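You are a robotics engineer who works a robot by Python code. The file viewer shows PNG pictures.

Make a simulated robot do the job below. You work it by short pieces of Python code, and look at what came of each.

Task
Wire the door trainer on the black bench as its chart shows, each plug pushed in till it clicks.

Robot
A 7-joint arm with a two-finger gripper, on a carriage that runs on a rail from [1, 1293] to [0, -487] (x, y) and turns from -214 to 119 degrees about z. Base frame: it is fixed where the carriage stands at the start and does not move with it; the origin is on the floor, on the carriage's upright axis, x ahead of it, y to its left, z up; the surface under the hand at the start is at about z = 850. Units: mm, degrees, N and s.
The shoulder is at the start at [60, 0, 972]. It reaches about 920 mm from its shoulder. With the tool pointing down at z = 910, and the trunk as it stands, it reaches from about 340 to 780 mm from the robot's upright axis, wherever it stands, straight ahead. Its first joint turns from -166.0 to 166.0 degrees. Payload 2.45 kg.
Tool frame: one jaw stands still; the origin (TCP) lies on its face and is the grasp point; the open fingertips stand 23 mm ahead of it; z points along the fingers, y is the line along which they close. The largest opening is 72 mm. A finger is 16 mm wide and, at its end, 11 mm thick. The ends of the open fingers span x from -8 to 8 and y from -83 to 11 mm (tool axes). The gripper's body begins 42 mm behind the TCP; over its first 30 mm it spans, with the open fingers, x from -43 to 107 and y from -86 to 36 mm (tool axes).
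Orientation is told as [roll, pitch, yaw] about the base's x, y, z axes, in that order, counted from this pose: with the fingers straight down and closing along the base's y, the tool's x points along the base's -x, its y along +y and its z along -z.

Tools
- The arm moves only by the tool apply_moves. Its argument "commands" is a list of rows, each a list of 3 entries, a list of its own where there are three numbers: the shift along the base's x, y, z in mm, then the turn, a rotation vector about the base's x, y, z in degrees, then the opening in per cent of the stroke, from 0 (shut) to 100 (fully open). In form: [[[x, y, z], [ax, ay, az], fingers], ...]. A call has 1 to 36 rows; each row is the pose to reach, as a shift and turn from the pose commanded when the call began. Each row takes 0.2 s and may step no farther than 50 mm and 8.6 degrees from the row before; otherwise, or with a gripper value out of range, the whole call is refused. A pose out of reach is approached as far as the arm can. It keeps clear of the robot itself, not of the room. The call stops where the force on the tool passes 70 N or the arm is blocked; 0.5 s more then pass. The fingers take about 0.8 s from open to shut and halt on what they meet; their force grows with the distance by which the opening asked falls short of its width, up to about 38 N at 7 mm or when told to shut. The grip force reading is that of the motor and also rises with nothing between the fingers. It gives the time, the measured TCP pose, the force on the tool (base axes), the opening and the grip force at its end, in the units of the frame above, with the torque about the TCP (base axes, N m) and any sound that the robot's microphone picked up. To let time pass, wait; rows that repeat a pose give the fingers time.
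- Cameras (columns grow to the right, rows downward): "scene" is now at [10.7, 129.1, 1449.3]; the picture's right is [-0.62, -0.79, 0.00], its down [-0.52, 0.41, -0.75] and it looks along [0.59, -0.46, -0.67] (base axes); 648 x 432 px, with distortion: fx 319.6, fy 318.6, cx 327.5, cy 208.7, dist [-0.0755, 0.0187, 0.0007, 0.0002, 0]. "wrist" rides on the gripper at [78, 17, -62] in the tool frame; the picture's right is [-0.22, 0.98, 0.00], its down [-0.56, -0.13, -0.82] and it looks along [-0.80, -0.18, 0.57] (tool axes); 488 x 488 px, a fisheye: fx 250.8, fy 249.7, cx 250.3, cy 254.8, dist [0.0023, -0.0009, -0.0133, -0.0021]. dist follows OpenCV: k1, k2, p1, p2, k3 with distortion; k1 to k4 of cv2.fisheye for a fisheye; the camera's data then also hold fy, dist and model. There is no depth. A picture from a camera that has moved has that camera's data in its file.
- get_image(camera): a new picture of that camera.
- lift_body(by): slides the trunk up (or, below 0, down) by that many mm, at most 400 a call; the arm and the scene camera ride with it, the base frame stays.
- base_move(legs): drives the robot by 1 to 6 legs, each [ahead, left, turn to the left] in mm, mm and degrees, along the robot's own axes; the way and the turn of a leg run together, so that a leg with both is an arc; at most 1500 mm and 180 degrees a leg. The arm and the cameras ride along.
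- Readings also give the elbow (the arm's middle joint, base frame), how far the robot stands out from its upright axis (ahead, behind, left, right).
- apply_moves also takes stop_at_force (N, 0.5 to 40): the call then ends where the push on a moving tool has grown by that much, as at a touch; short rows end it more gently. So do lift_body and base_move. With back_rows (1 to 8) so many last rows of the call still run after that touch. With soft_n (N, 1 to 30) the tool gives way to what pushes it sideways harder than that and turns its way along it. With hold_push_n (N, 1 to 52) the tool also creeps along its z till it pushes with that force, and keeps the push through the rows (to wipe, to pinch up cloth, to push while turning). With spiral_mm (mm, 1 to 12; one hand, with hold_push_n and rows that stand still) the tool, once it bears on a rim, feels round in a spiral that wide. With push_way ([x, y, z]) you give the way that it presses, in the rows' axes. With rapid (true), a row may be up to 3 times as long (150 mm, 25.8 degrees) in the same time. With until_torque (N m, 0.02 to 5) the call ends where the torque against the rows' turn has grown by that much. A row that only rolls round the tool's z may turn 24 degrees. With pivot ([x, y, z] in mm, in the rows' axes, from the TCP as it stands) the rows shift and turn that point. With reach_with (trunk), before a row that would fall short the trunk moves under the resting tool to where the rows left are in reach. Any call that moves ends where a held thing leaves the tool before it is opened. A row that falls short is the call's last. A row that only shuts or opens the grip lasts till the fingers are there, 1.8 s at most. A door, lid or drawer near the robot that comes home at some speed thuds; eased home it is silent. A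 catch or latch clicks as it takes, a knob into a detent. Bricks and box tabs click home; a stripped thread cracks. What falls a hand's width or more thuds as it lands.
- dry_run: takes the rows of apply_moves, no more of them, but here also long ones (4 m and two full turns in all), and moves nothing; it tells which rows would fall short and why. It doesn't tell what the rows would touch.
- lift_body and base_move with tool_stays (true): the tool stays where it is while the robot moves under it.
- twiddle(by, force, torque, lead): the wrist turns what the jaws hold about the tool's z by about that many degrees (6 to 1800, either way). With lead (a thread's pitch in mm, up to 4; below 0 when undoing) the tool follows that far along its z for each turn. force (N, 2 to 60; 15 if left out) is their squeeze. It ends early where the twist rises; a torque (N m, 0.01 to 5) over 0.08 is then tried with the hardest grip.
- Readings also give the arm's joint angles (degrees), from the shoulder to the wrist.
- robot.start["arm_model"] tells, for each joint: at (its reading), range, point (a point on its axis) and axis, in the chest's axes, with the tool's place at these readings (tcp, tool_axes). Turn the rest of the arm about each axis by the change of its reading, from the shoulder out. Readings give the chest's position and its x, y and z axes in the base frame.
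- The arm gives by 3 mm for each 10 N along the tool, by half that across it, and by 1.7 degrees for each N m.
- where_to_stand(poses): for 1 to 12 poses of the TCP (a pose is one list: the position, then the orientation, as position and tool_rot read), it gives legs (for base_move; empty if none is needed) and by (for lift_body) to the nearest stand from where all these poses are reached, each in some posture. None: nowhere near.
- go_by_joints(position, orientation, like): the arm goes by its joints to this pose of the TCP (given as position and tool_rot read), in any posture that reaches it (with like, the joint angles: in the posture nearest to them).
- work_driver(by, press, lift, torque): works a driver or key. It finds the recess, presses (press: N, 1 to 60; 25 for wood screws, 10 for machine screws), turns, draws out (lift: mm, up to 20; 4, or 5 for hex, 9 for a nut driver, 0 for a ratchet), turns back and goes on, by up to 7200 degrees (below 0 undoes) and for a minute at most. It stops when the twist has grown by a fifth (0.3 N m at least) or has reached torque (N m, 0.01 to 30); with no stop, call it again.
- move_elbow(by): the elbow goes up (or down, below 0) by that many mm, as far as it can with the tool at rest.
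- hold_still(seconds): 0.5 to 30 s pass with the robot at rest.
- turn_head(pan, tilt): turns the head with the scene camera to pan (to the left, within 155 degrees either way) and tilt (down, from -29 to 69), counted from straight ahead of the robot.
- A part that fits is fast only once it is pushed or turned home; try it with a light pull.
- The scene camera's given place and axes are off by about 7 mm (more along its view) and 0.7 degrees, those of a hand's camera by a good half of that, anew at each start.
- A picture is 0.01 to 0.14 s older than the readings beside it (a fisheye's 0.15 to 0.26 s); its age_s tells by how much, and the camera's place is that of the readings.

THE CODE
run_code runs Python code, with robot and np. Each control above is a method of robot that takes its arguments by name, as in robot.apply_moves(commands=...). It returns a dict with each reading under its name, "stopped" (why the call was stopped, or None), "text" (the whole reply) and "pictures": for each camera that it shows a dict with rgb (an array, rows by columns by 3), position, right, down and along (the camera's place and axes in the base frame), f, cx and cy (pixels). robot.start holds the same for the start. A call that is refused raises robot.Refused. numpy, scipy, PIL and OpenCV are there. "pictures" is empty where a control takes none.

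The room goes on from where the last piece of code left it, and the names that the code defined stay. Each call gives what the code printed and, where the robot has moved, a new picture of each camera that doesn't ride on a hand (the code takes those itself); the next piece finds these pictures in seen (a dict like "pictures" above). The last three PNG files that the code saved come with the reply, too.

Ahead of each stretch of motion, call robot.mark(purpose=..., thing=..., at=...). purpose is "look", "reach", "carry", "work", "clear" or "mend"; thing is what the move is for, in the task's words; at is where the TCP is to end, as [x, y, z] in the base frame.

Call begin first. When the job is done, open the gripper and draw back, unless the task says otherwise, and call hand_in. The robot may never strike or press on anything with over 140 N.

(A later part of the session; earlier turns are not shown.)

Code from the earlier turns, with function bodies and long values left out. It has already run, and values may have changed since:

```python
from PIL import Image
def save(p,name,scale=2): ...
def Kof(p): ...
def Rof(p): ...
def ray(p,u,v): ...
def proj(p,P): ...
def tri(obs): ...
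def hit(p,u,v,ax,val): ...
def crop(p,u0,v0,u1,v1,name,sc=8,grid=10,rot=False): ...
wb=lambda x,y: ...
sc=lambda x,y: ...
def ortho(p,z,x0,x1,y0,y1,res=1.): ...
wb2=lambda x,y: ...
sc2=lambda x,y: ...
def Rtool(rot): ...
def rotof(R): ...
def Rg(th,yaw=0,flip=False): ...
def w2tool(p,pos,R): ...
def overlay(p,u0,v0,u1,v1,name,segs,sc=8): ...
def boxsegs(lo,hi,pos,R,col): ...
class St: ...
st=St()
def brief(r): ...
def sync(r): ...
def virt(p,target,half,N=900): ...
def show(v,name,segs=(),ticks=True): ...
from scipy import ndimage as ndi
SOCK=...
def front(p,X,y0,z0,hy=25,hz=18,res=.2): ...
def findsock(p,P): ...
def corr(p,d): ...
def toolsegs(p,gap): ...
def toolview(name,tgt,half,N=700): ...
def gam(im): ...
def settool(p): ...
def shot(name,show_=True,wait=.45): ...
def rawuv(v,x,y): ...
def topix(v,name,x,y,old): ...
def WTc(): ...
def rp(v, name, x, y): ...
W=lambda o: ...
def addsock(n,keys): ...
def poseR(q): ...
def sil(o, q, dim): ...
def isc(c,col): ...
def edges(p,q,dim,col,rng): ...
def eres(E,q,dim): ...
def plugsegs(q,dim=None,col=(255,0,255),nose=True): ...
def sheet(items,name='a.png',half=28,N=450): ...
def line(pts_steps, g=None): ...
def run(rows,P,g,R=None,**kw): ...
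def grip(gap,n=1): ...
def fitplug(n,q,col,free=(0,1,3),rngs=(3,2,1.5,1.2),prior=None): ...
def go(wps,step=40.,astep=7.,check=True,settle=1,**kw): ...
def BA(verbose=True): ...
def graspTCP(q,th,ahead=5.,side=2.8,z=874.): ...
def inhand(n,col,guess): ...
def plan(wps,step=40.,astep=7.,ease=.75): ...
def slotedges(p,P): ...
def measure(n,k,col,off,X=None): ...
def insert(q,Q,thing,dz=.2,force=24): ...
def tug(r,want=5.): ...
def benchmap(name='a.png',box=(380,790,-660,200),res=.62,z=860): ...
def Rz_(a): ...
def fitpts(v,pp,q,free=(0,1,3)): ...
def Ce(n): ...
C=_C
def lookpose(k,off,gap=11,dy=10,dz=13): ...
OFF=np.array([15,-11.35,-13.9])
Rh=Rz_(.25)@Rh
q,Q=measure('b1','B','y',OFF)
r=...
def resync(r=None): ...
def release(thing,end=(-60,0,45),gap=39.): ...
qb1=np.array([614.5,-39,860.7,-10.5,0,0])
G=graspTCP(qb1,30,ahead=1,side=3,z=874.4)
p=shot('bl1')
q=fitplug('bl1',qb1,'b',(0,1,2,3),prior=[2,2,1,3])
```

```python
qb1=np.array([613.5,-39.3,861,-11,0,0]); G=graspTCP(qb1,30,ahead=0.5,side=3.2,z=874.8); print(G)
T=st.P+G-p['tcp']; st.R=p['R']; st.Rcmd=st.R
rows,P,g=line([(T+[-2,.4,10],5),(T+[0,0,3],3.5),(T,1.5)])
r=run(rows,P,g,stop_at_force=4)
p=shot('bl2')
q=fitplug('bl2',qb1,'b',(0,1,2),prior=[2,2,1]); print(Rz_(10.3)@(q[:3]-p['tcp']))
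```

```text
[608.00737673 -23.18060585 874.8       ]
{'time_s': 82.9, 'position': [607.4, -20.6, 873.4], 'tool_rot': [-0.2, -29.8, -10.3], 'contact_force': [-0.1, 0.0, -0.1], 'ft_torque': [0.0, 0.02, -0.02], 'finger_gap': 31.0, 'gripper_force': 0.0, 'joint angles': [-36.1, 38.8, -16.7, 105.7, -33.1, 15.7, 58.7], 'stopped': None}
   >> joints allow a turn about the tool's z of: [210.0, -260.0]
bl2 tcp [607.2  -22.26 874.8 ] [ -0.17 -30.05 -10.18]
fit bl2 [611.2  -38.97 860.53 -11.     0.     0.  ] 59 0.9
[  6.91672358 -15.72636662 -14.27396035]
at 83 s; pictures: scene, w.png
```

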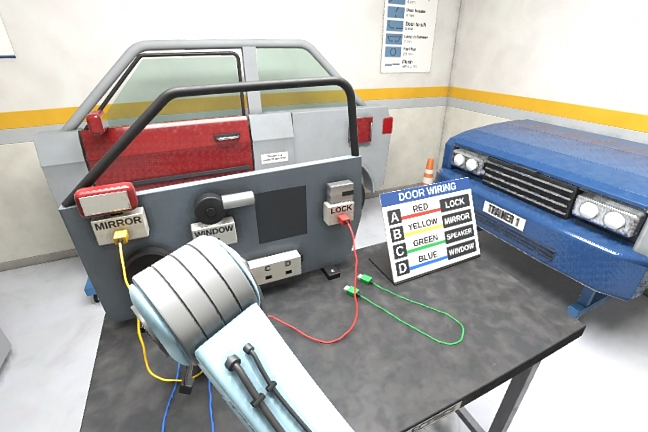

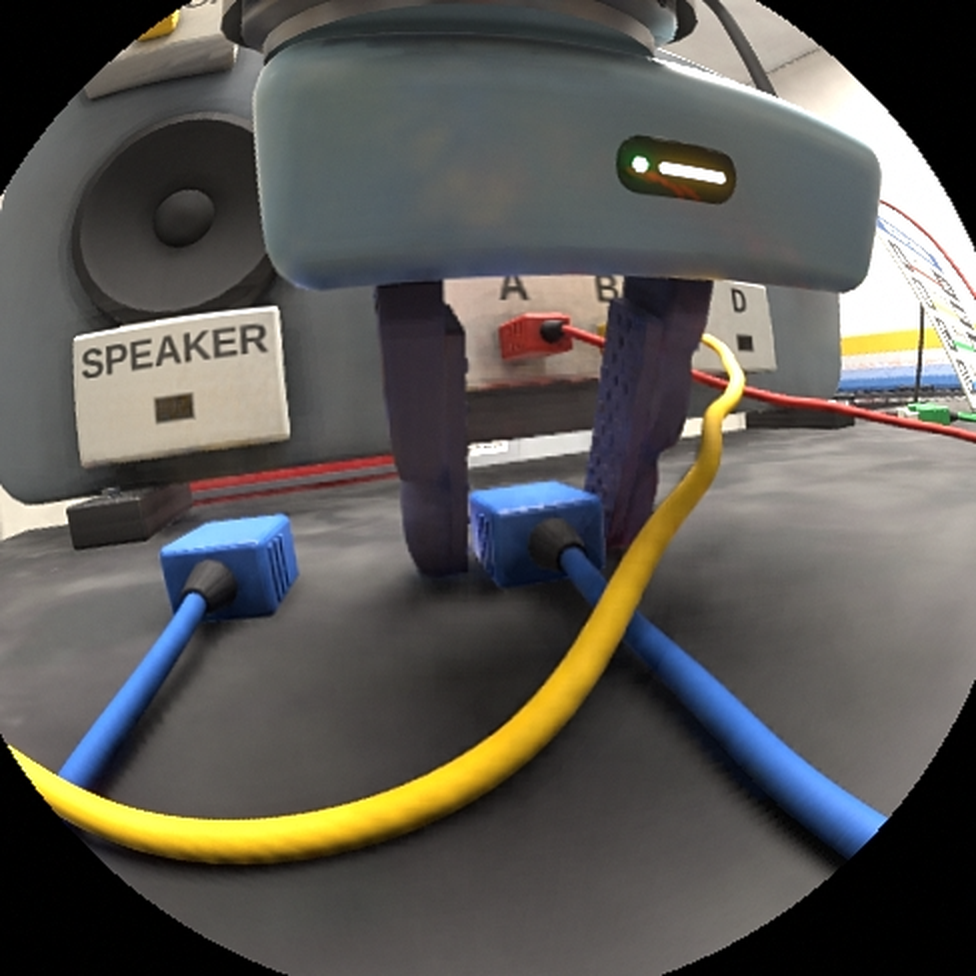

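```python
grip(0)
p=shot('bl3',False); gap=st.last['finger_gap']; yaw=np.degrees(np.arctan2(-p['R'][0,1],p['R'][1,1]))
assert 21.5<gap<24
OFF=np.array([7,-gap/2,-13.9]); Rh=Rz_(-yaw)@st.R; print(rotof(Rh))
robot.mark(purpose='carry',thing='blue plug',at=[float(x) for x in SOCK['D']-OFF-[17,0,0]])
go([((635,-28,890),None,None),((660,-45,950),Rz_(-8)@Rh,None),((645,-130,1000),Rz_(-5)@Rh,None),((635,-235,975),Rh,None),(lookpose('D',OFF),None,None)],step=26,settle=3); st.Rcmd=Rh
p=shot('d1')
q,Q=measure('d1','D','b',OFF)
```

```text
{'time_s': 83.7, 'position': [607.4, -20.8, 873.5], 'tool_rot': [-0.2, -29.8, -10.3], 'contact_force': [0.6, -0.5, 0.6], 'ft_torque': [-0.01, -0.01, 0.0], 'finger_gap': 22.7, 'gripper_force': 38.2, 'joint angles': [-36.1, 38.8, -16.7, 105.7, -33.1, 15.7, 58.7], 'stopped': None}
   >> mean force: [0.25, -0.37, 0.36]
   >> joints allow a turn about the tool's z of: [210.0, -260.0]
bl3 tcp [607.1  -22.38 874.83] [ -0.18 -30.06 -10.19]
[ -0.00278322 -29.92588791  -0.02593986]
{'time_s': 88.2, 'position': [687.1, -254.2, 924.0], 'tool_rot': [0.0, -30.0, -0.3], 'contact_force': [-0.6, 0.0, -0.4], 'ft_torque': [0.02, -0.01, 0.0], 'finger_gap': 22.7, 'gripper_force': 38.1, 'joint angles': [13.6, 37.4, 13.3, 96.0, -23.3, 20.9, 5.6], 'stopped': None}
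   >> mean force: [0.05, 0.04, -0.49]
   >> joints allow a turn about the tool's z of: [250.0, -210.0]
d1 tcp [ 686.34 -255.27  923.37] [ -0.   -30.    -0.21]
fit d1 [ 693.62 -266.62  910.37    0.      0.      0.  ] 50 1.27
plug-tcp [  7.28 -11.35 -13.  ] slot [ 733.29 -276.54  921.65] vs model [ 0.   -1.24 -0.2 ] 17.42 10.11 slot-plug [39.67 -9.92 11.28]
at 88 s; pictures: scene, w.png, a.png
```

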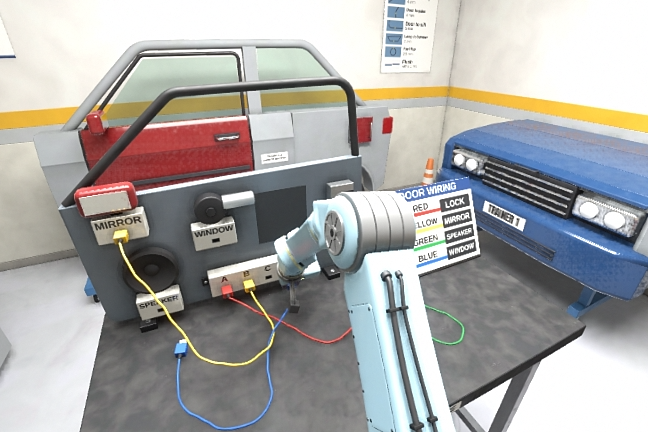

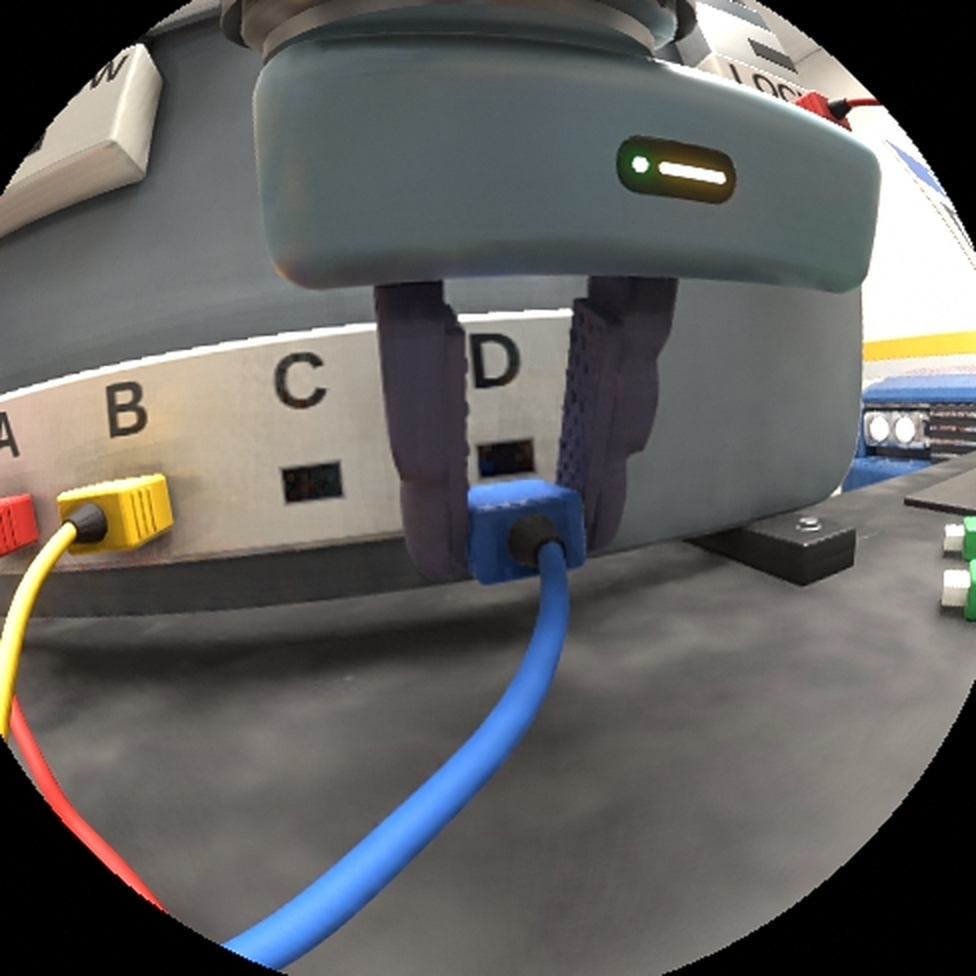

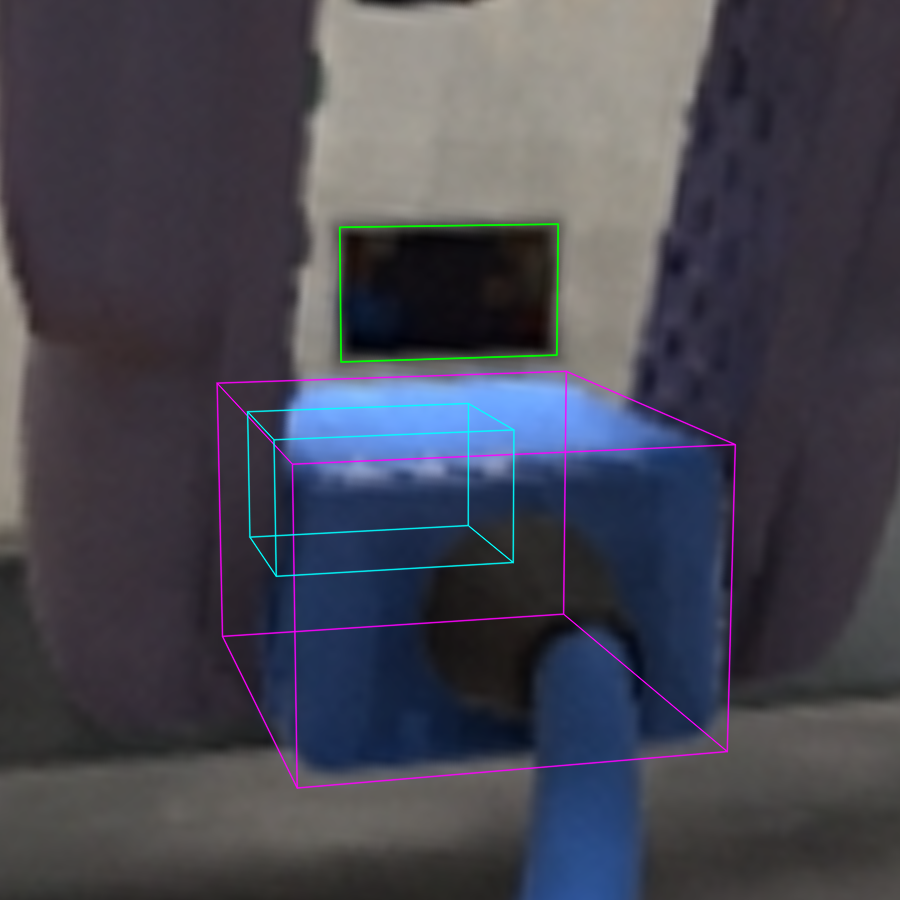

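```python
seat,r=insert(q,Q,'blue plug into D',dz=.5)
if 'snap' in r['text'] or 'click' in r['text']: r=tug(r,5)
p=shot('d2')
S9=benchmap('a.png',(300,790,-660,200))
```

```text
seat about [ 710.9 -263.9  934.5]
{'time_s': 93.1, 'position': [709.6, -263.1, 936.0], 'tool_rot': [0.1, -29.7, -0.4], 'contact_force': [-3.2, 0.5, 1.8], 'ft_torque': [0.04, -0.02, 0.0], 'finger_gap': 22.7, 'gripper_force': 37.6, 'joint angles': [14.6, 39.4, 14.6, 89.6, -23.8, 26.6, 2.0], 'stopped': "stopped in row 20: the force on the tool changed by as much as was asked; the commanded pose now lies on the row's line, as far along as the tool got"}
   >> joints allow a turn about the tool's z of: [250.0, -200.0]
   >> heard: snap
   >> stopped in row 20: the force on the tool changed by as much as was asked; the commanded pose now lies on the row's line, as far along as the tool got
beyond expected seat [-1.3  0.8  1.5]
{'time_s': 93.7, 'position': [709.4, -263.4, 935.9], 'tool_rot': [0.0, -29.8, 0.1], 'contact_force': [0.9, 2.3, 2.5], 'ft_torque': [-0.02, -0.11, 0.0], 'finger_gap': 22.7, 'gripper_force': 38.0, 'joint angles': [15.1, 39.4, 15.0, 89.8, -23.7, 26.2, 1.5], 'stopped': None}
   >> mean force: [0.41, 2.1, 2.22]
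   >> joints allow a turn about the tool's z of: [250.0, -200.0]
came back by 0.2
d2 tcp [ 708.4  -264.27  936.31] [  0.   -29.96   0.01]
at 94 s; pictures: scene, w.png, a.png
```

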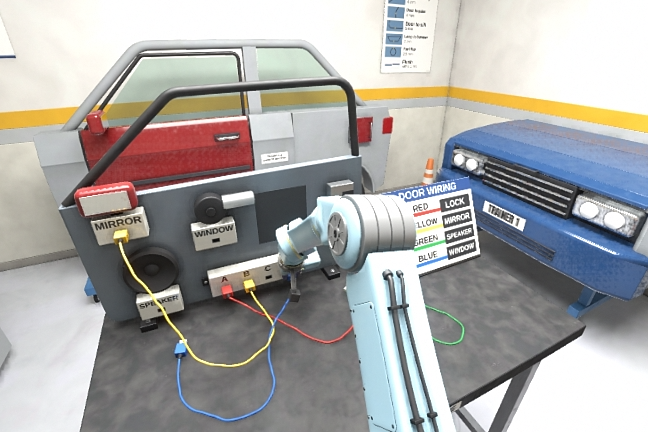

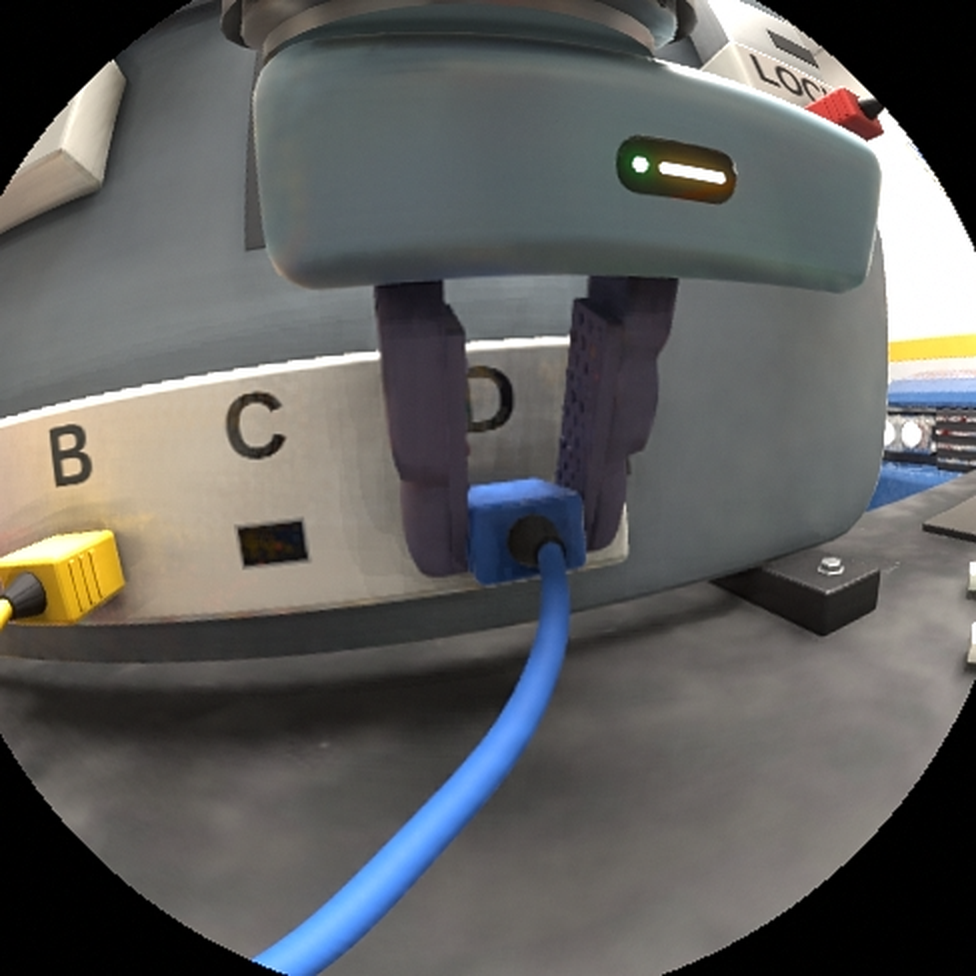

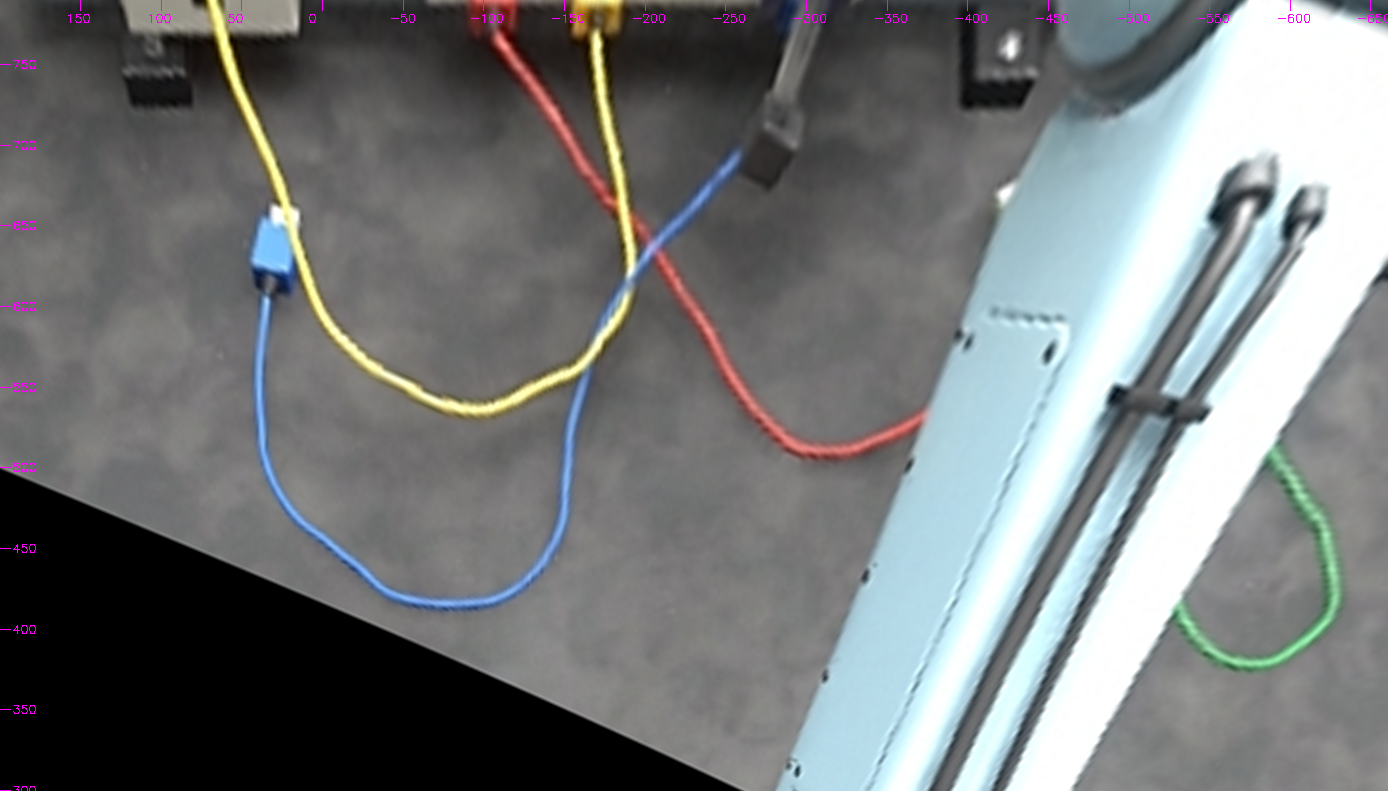

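```python
x0=r['position'][0]
r=robot.apply_moves(commands=[[[-2,0,0],[0,0,0],0.]]*3); st.last=r; sync(r); brief(r); print(x0-r['position'][0])
```

```text
{'time_s': 94.4, 'position': [709.3, -263.5, 935.8], 'tool_rot': [-0.1, -30.0, 0.1], 'contact_force': [6.8, 1.1, 2.0], 'ft_torque': [-0.01, -0.18, 0.04], 'finger_gap': 22.7, 'gripper_force': 38.0, 'joint angles': [15.1, 39.3, 15.0, 90.1, -23.6, 25.7, 1.6], 'stopped': None}
   >> mean force: [6.76, 1.13, 2.38]
   >> joints allow a turn about the tool's z of: [250.0, -200.0]
0.10000000000002274
at 94 s; pictures: scene
```

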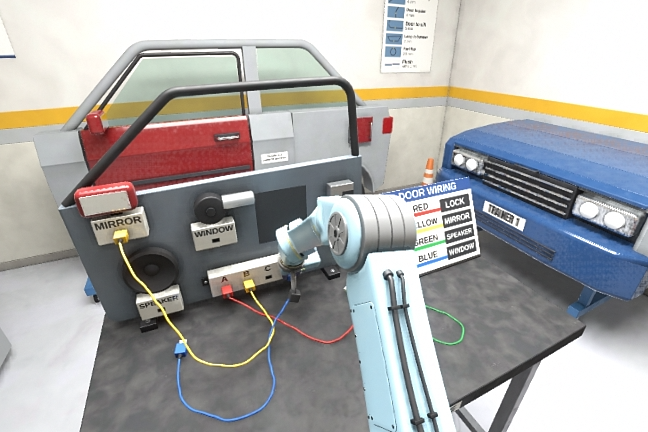

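```python
release('blue plug',(-65,12,46),gap=36)
robot.mark(purpose='reach',thing='blue plug',at=[622,44,875])
go([((555,-170,990),Rg(30,-4),None),((505,-60,965),Rg(30,-8),None),((505,30,935),Rg(30,-11),34)],step=36,settle=3)
p=shot('bm1')
def ymask(p):
    c=p['rgb'].astype(float); mx=c.max(2)+8
    return ((np.minimum(c[...,0],c[...,1]*1.25)-c[...,2])/mx>.35)&(c[...,0]>90)&(c[...,1]>.62*c[...,0])
def cable3d(pa,pb,maskf,roi_a,ok):
    ma=maskf(pa)&roi_a; db=ndi.distance_transform_edt(maskf(pb))-ndi.distance_transform_edt(~maskf(pb)); out=[]
    for v in np.unique(np.nonzero(ma)[0])[::4]:
        us=np.nonzero(ma[v])[0]
        for seg in np.split(us,np.nonzero(np.diff(us)>1)[0]+1):
            o,d=ray(pa,seg.mean(),v); X=o+np.arange(500,1000,1.)[:,None]*d; X=X[ok(X)]
            if not len(X): continue
            uv=proj(pb,X); s=ndi.map_coordinates(db,[uv[:,1],uv[:,0]],order=1,cval=-99); j=np.argmax(s)
            if s[j]>0: out.append(X[j])
    return np.array(out)
roi=np.zeros((432,648),bool); roi[243:370,110:235]=True
Y3=cable3d(S9,C('bm1'),ymask,roi,lambda X:(X[:,2]>848)&(X[:,0]<715)&(X[:,0]>480)); print(Y3.round(0))
```

```text
{'time_s': 96.1, 'position': [640.8, -250.2, 981.9], 'tool_rot': [0.0, -30.1, -0.4], 'contact_force': [-0.4, -0.9, -0.1], 'ft_torque': [-0.01, 0.0, 0.01], 'finger_gap': 35.6, 'gripper_force': 0.1, 'joint angles': [16.3, 27.6, 15.9, 103.0, -21.5, 23.9, 3.1], 'stopped': None}
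   >> joints allow a turn about the tool's z of: [260.0, -210.0]
{'time_s': 98.9, 'position': [502.7, 29.1, 934.9], 'tool_rot': [-0.3, -30.1, -10.9], 'contact_force': [-0.3, 0.3, 0.4], 'ft_torque': [0.0, 0.01, -0.03], 'finger_gap': 34.3, 'gripper_force': 0.0, 'joint angles': [-45.5, 25.6, -11.9, 116.4, -51.8, 27.4, 78.9], 'stopped': None}
   >> mean force: [0.14, 0.4, -0.32]
   >> joints allow a turn about the tool's z of: [220.0, -260.0]
bm1 tcp [503.99  29.25 934.53] [ -0.26 -30.17 -10.85]
[[ 706.   99. 1130.]
 [ 709.   89. 1125.]
 [ 695.   95. 1118.]
 [ 680.   90. 1108.]
 [ 672.   87. 1103.]
 [ 661.   82. 1096.]
 [ 651.   79. 1092.]
 [ 646.   72. 1094.]
 [ 638.   75. 1090.]
 [ 554.    1.  945.]
 [ 545.    2.  940.]
 [ 547.   -2.  935.]
 [ 540.   -1.  933.]
 [ 542.   -6.  928.]
 [ 533.   -4.  926.]
 [ 526.  -16.  917.]
 [ 515.  -52.  899.]
 [ 512.  -75.  891.]]
at 99 s; pictures: scene, w.png
```

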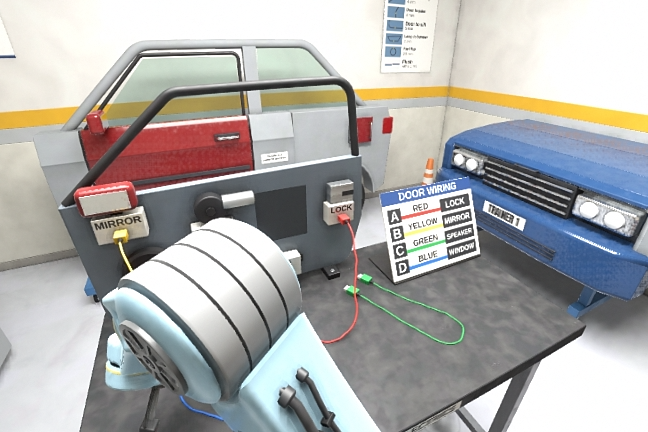

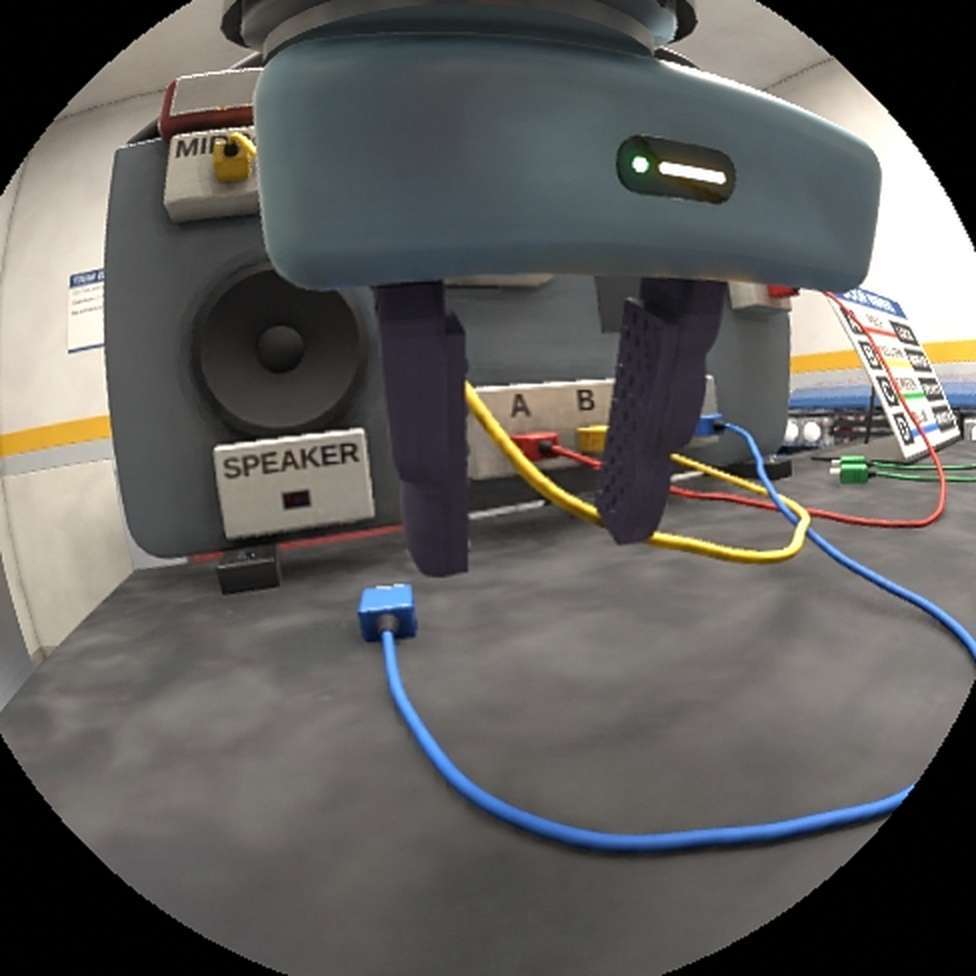

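```python
qb2=fitplug('bm1',[629,29.5,860.7,-9,0,0],'b',(0,1,3),prior=[1.5,2,3]); sheet([('bm1',qb2)],N=600)
G=graspTCP(qb2,30,ahead=3,side=3.2,z=874.6); print(G)
st.P=(np.array(st.last['position'])+p['tcp'])/2; st.R=p['R']; yw=qb2[3]
go([(G+Rz_(yw)@[-75,0,24],None,None),(G+Rz_(yw)@[-22,0,17],Rg(30,yw),33)],step=18,settle=3)
p=shot('bm2')
q=fitplug('bm2',qb2,'b',(0,1,2,3),prior=[2,2,1,3]); sheet([('bm1',qb2),('bm2',q)],N=600)
```

```text
fit bm1 [629.62  28.62 860.7  -14.86   0.     0.  ] 59 0.63
[622.7529043   45.72809405 874.6       ]
{'time_s': 101.0, 'position': [601.9, 51.7, 890.5], 'tool_rot': [0.0, -29.5, -15.1], 'contact_force': [1.2, 0.7, -0.3], 'ft_torque': [0.03, -0.02, 0.01], 'finger_gap': 33.0, 'gripper_force': 0.2, 'joint angles': [-37.1, 39.7, -7.3, 97.4, -46.2, 32.0, 70.9], 'stopped': None}
   >> mean force: [0.35, -0.05, 0.3]
   >> joints allow a turn about the tool's z of: [200.0, -250.0]
bm2 tcp [601.12  50.31 890.84] [  0.11 -29.59 -15.02]
fit bm2 [627.5   28.63 861.07 -13.73   0.     0.  ] 57 0.3
at 101 s; pictures: scene, w.png, a.png
```

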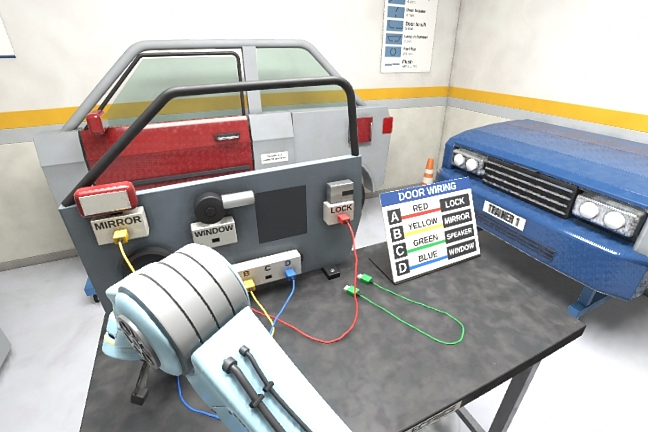

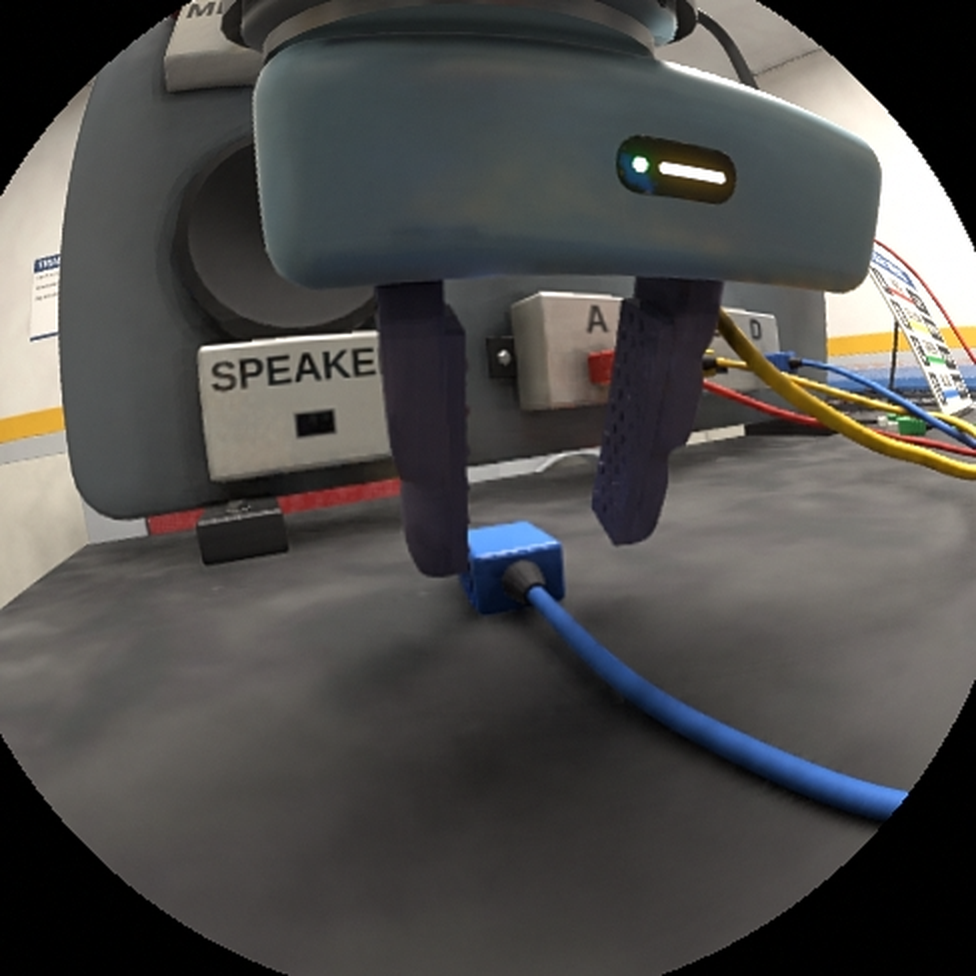

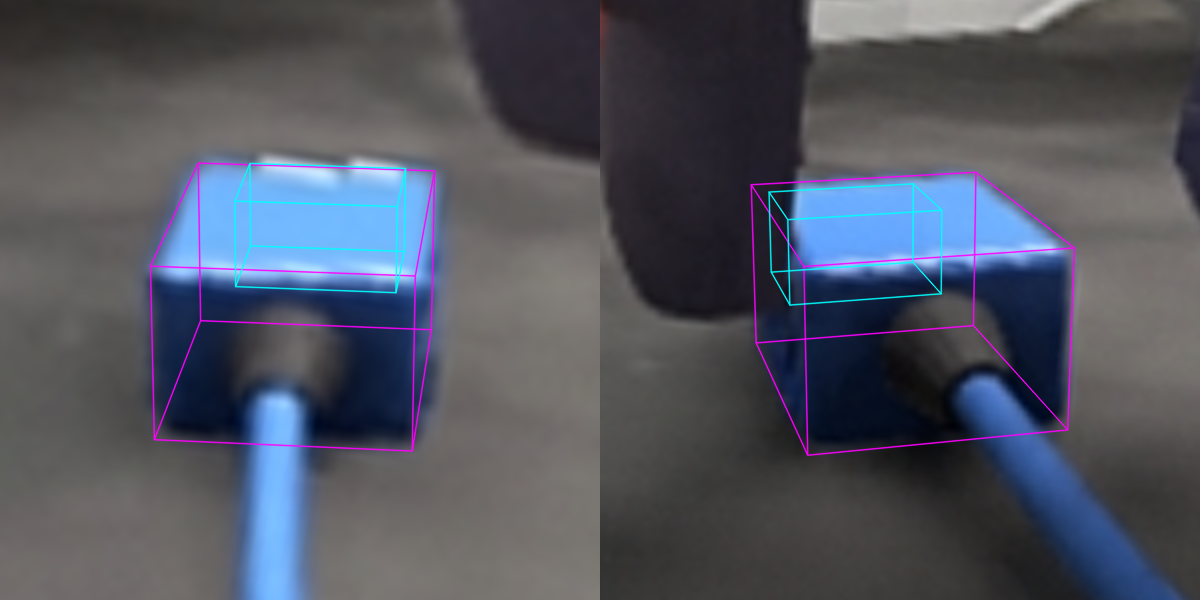

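```python
qb2=np.array([628.3,28.6,860.9,-14.3,0,0]); G=graspTCP(qb2,30,ahead=3,side=3.2,z=874.7)
T=st.P+G-p['tcp']
rows,P,g=line([(T+[-3,.8,3.5],5),(T,1.8)])
r=run(rows,P,g,stop_at_force=4)
if not r['stopped']: grip(0)
p=shot('bm3'); gap=st.last['finger_gap']; yaw=np.degrees(np.arctan2(-p['R'][0,1],p['R'][1,1]))
OFF=inhand('bm3','b',np.array([10.5,-gap/2,-13.8])); OFF[1]=-gap/2; Rh=Rz_(-yaw)@p['R']; print(rotof(Rh))
```

```text
{'time_s': 102.9, 'position': [621.8, 47.8, 875.3], 'tool_rot': [0.0, -29.5, -15.1], 'contact_force': [-0.6, 0.1, -0.5], 'ft_torque': [-0.01, 0.01, 0.0], 'finger_gap': 33.0, 'gripper_force': 0.1, 'joint angles': [-35.1, 42.8, -6.8, 94.2, -45.6, 31.4, 69.5], 'stopped': None}
   >> joints allow a turn about the tool's z of: [200.0, -250.0]
{'time_s': 103.7, 'position': [621.7, 47.7, 875.5], 'tool_rot': [0.0, -29.5, -15.1], 'contact_force': [0.3, -0.1, -0.5], 'ft_torque': [0.01, -0.03, -0.01], 'finger_gap': 23.1, 'gripper_force': 38.3, 'joint angles': [-35.1, 42.8, -6.8, 94.2, -45.6, 31.4, 69.5], 'stopped': None}
   >> mean force: [-0.28, 0.04, 0.39]
   >> joints allow a turn about the tool's z of: [200.0, -250.0]
bm3 tcp [621.31  46.05 874.63] [  0.   -29.62 -15.11]
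fit bm3 [626.75  32.85 860.74 -15.11   0.     0.  ] 50 0.48
in hand [  8.69 -11.32 -13.89] yaw -15.11
[  0.00111714 -29.62408196  -0.00055221]
at 104 s; pictures: scene, w.png, a.png
```

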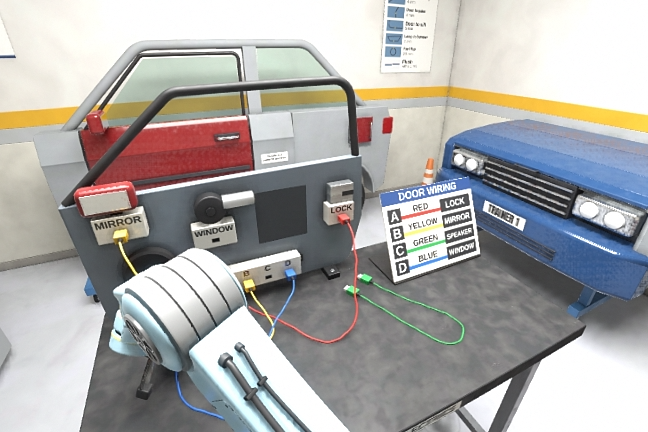

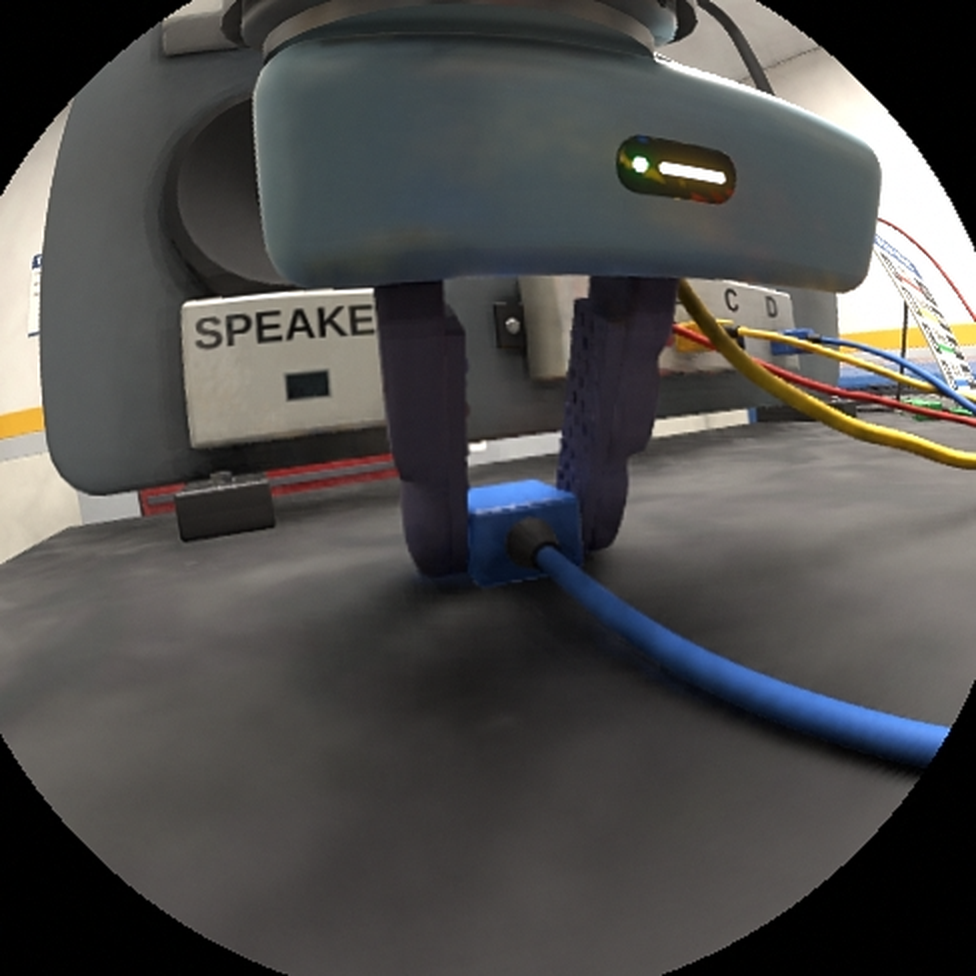

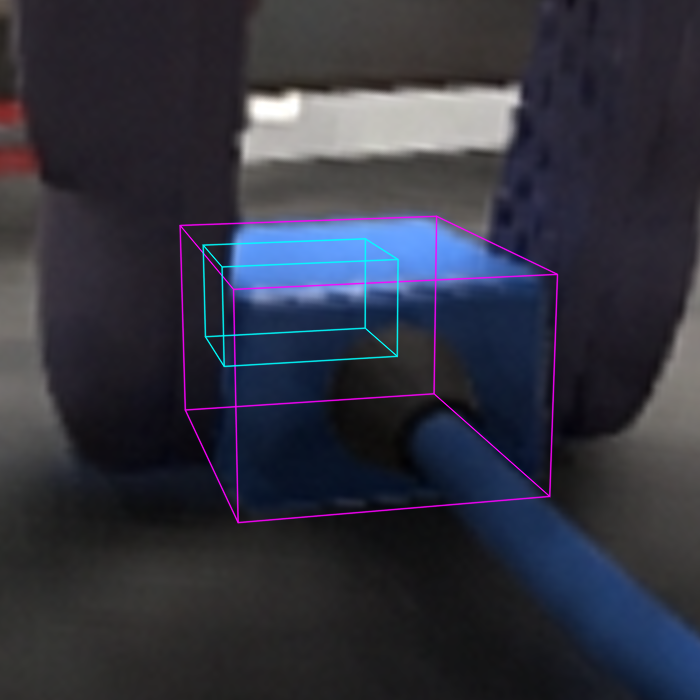

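```python
OFF=np.array([9,-11.45,-13.7]); Rh=Rg(29.85)
robot.mark(purpose='carry',thing='blue plug',at=[float(x) for x in SOCK['WIN']-OFF-[17,0,0]])
go([((570,58,890),None,None),((510,52,930),Rz_(-12)@Rh,None),((505,5,1010),Rz_(-8)@Rh,None),((580,-68,1068),Rz_(-2)@Rh,None),(lookpose('WIN',OFF),Rh,None)],step=32,settle=3); st.Rcmd=Rh
p=shot('w1')
q,Q=measure('w1','WIN','b',OFF)
```

```text
{'time_s': 108.0, 'position': [686.1, -77.1, 1072.9], 'tool_rot': [0.0, -29.3, -0.5], 'contact_force': [1.3, 0.8, 0.3], 'ft_torque': [0.01, -0.02, -0.01], 'finger_gap': 23.1, 'gripper_force': 37.5, 'joint angles': [-12.8, 29.9, 2.0, 79.7, -24.8, 49.3, 8.5], 'stopped': None}
   >> mean force: [-0.15, 0.35, -0.1]
   >> joints allow a turn about the tool's z of: [240.0, -200.0]
w1 tcp [ 686.25  -77.71 1073.55] [  0.17 -29.38  -0.35]
fit w1 [ 697.06  -89.16 1059.31    0.      0.      0.  ] 48 0.56
plug-tcp [ 10.81 -11.45 -14.24] slot [ 733.63  -99.32 1072.7 ] vs model [ 0.   -0.94  1.1 ] 17.49 10.2 slot-plug [ 36.56 -10.16  13.39]
at 108 s; pictures: scene, w.png, a.png
```

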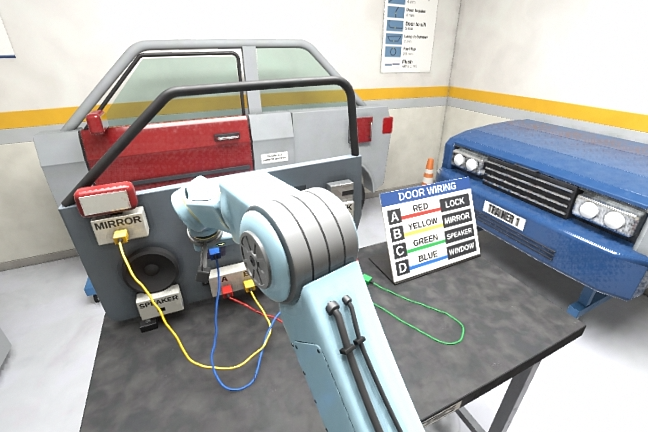

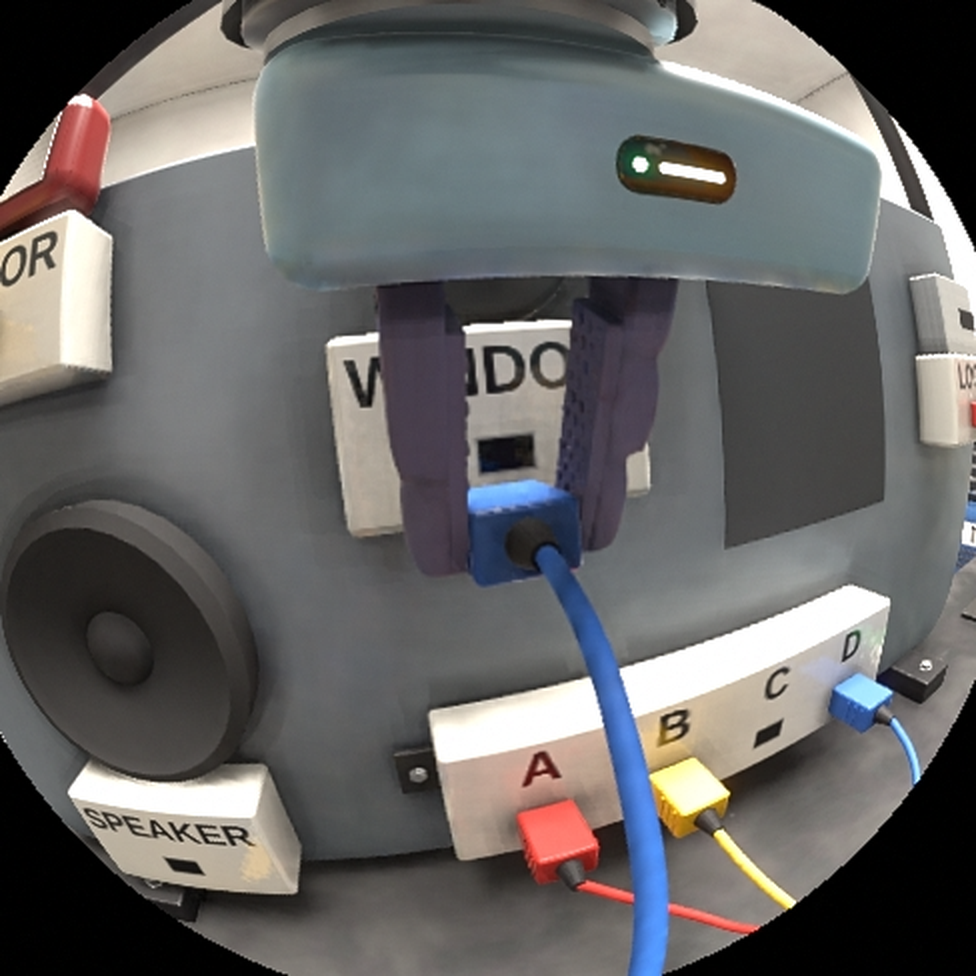

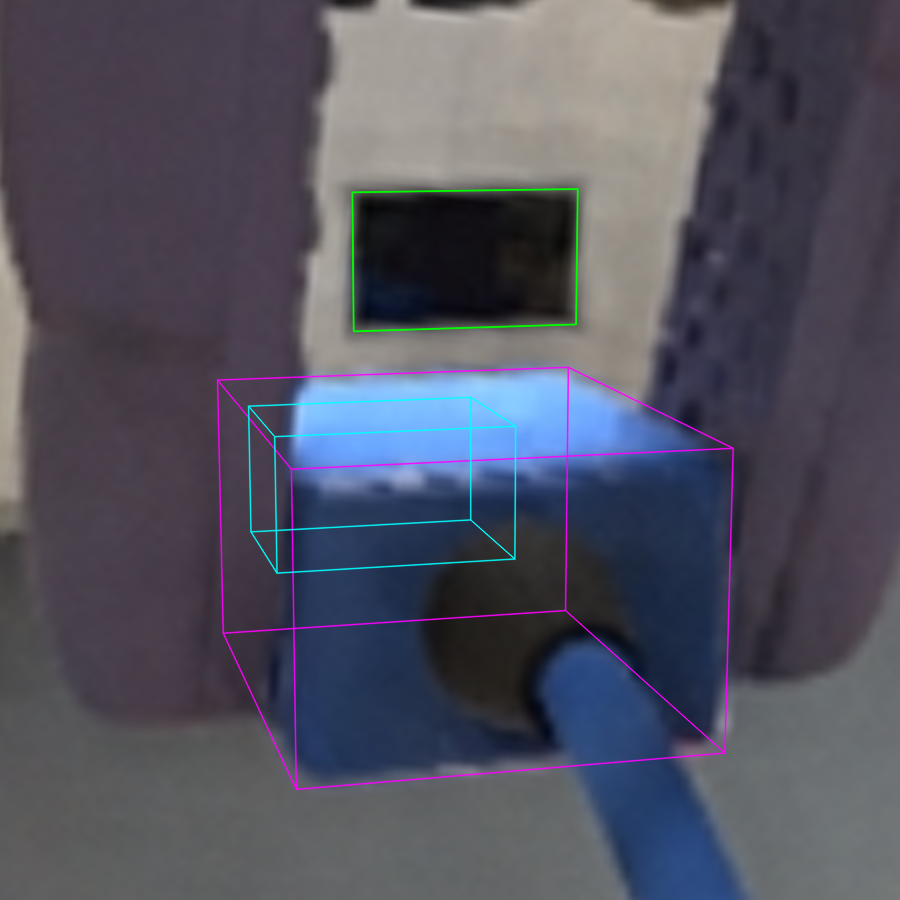

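```python
def tug(r,dx=3.8):
    rows=[[[-dx,0,0],[0,0,0],st.g]]*3; x0=r['position'][0]
    r2=robot.apply_moves(commands=rows); st.last=r2; sync(r2); brief(r2); print('came back by',round(x0-r2['position'][0],1)); return r2
seat,r=insert(q,Q+[0,.3,0],'blue plug into WINDOW',dz=.4)
if 'snap' in r['text'] or 'click' in r['text']: r=tug(r)
p=shot('w2')
S10=benchmap('a.png',(300,790,-700,160))
```

```text
seat about [ 706.1  -86.8 1086.1]
{'time_s': 112.2, 'position': [706.4, -85.6, 1087.8], 'tool_rot': [0.6, -28.9, -0.8], 'contact_force': [-22.5, -1.1, -1.1], 'ft_torque': [-0.02, 0.31, -0.15], 'finger_gap': 23.1, 'gripper_force': 37.6, 'joint angles': [-11.0, 32.8, 2.6, 72.1, -24.7, 55.2, 3.8], 'stopped': None}
   >> joints allow a turn about the tool's z of: [240.0, -190.0]
   >> heard: snap
beyond expected seat [0.3 1.2 1.7]
{'time_s': 112.9, 'position': [706.3, -85.7, 1087.7], 'tool_rot': [0.5, -29.1, -0.5], 'contact_force': [-13.2, -0.2, 1.4], 'ft_torque': [-0.01, 0.24, -0.1], 'finger_gap': 23.1, 'gripper_force': 38.2, 'joint angles': [-11.0, 32.5, 2.6, 72.5, -24.7, 54.7, 3.9], 'stopped': None}
   >> mean force: [-13.11, -1.0, 0.51]
   >> joints allow a turn about the tool's z of: [240.0, -190.0]
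came back by 0.1
w2 tcp [ 706.57  -86.95 1087.51] [  0.57 -29.18  -0.62]
at 113 s; pictures: scene, w.png, a.png
```

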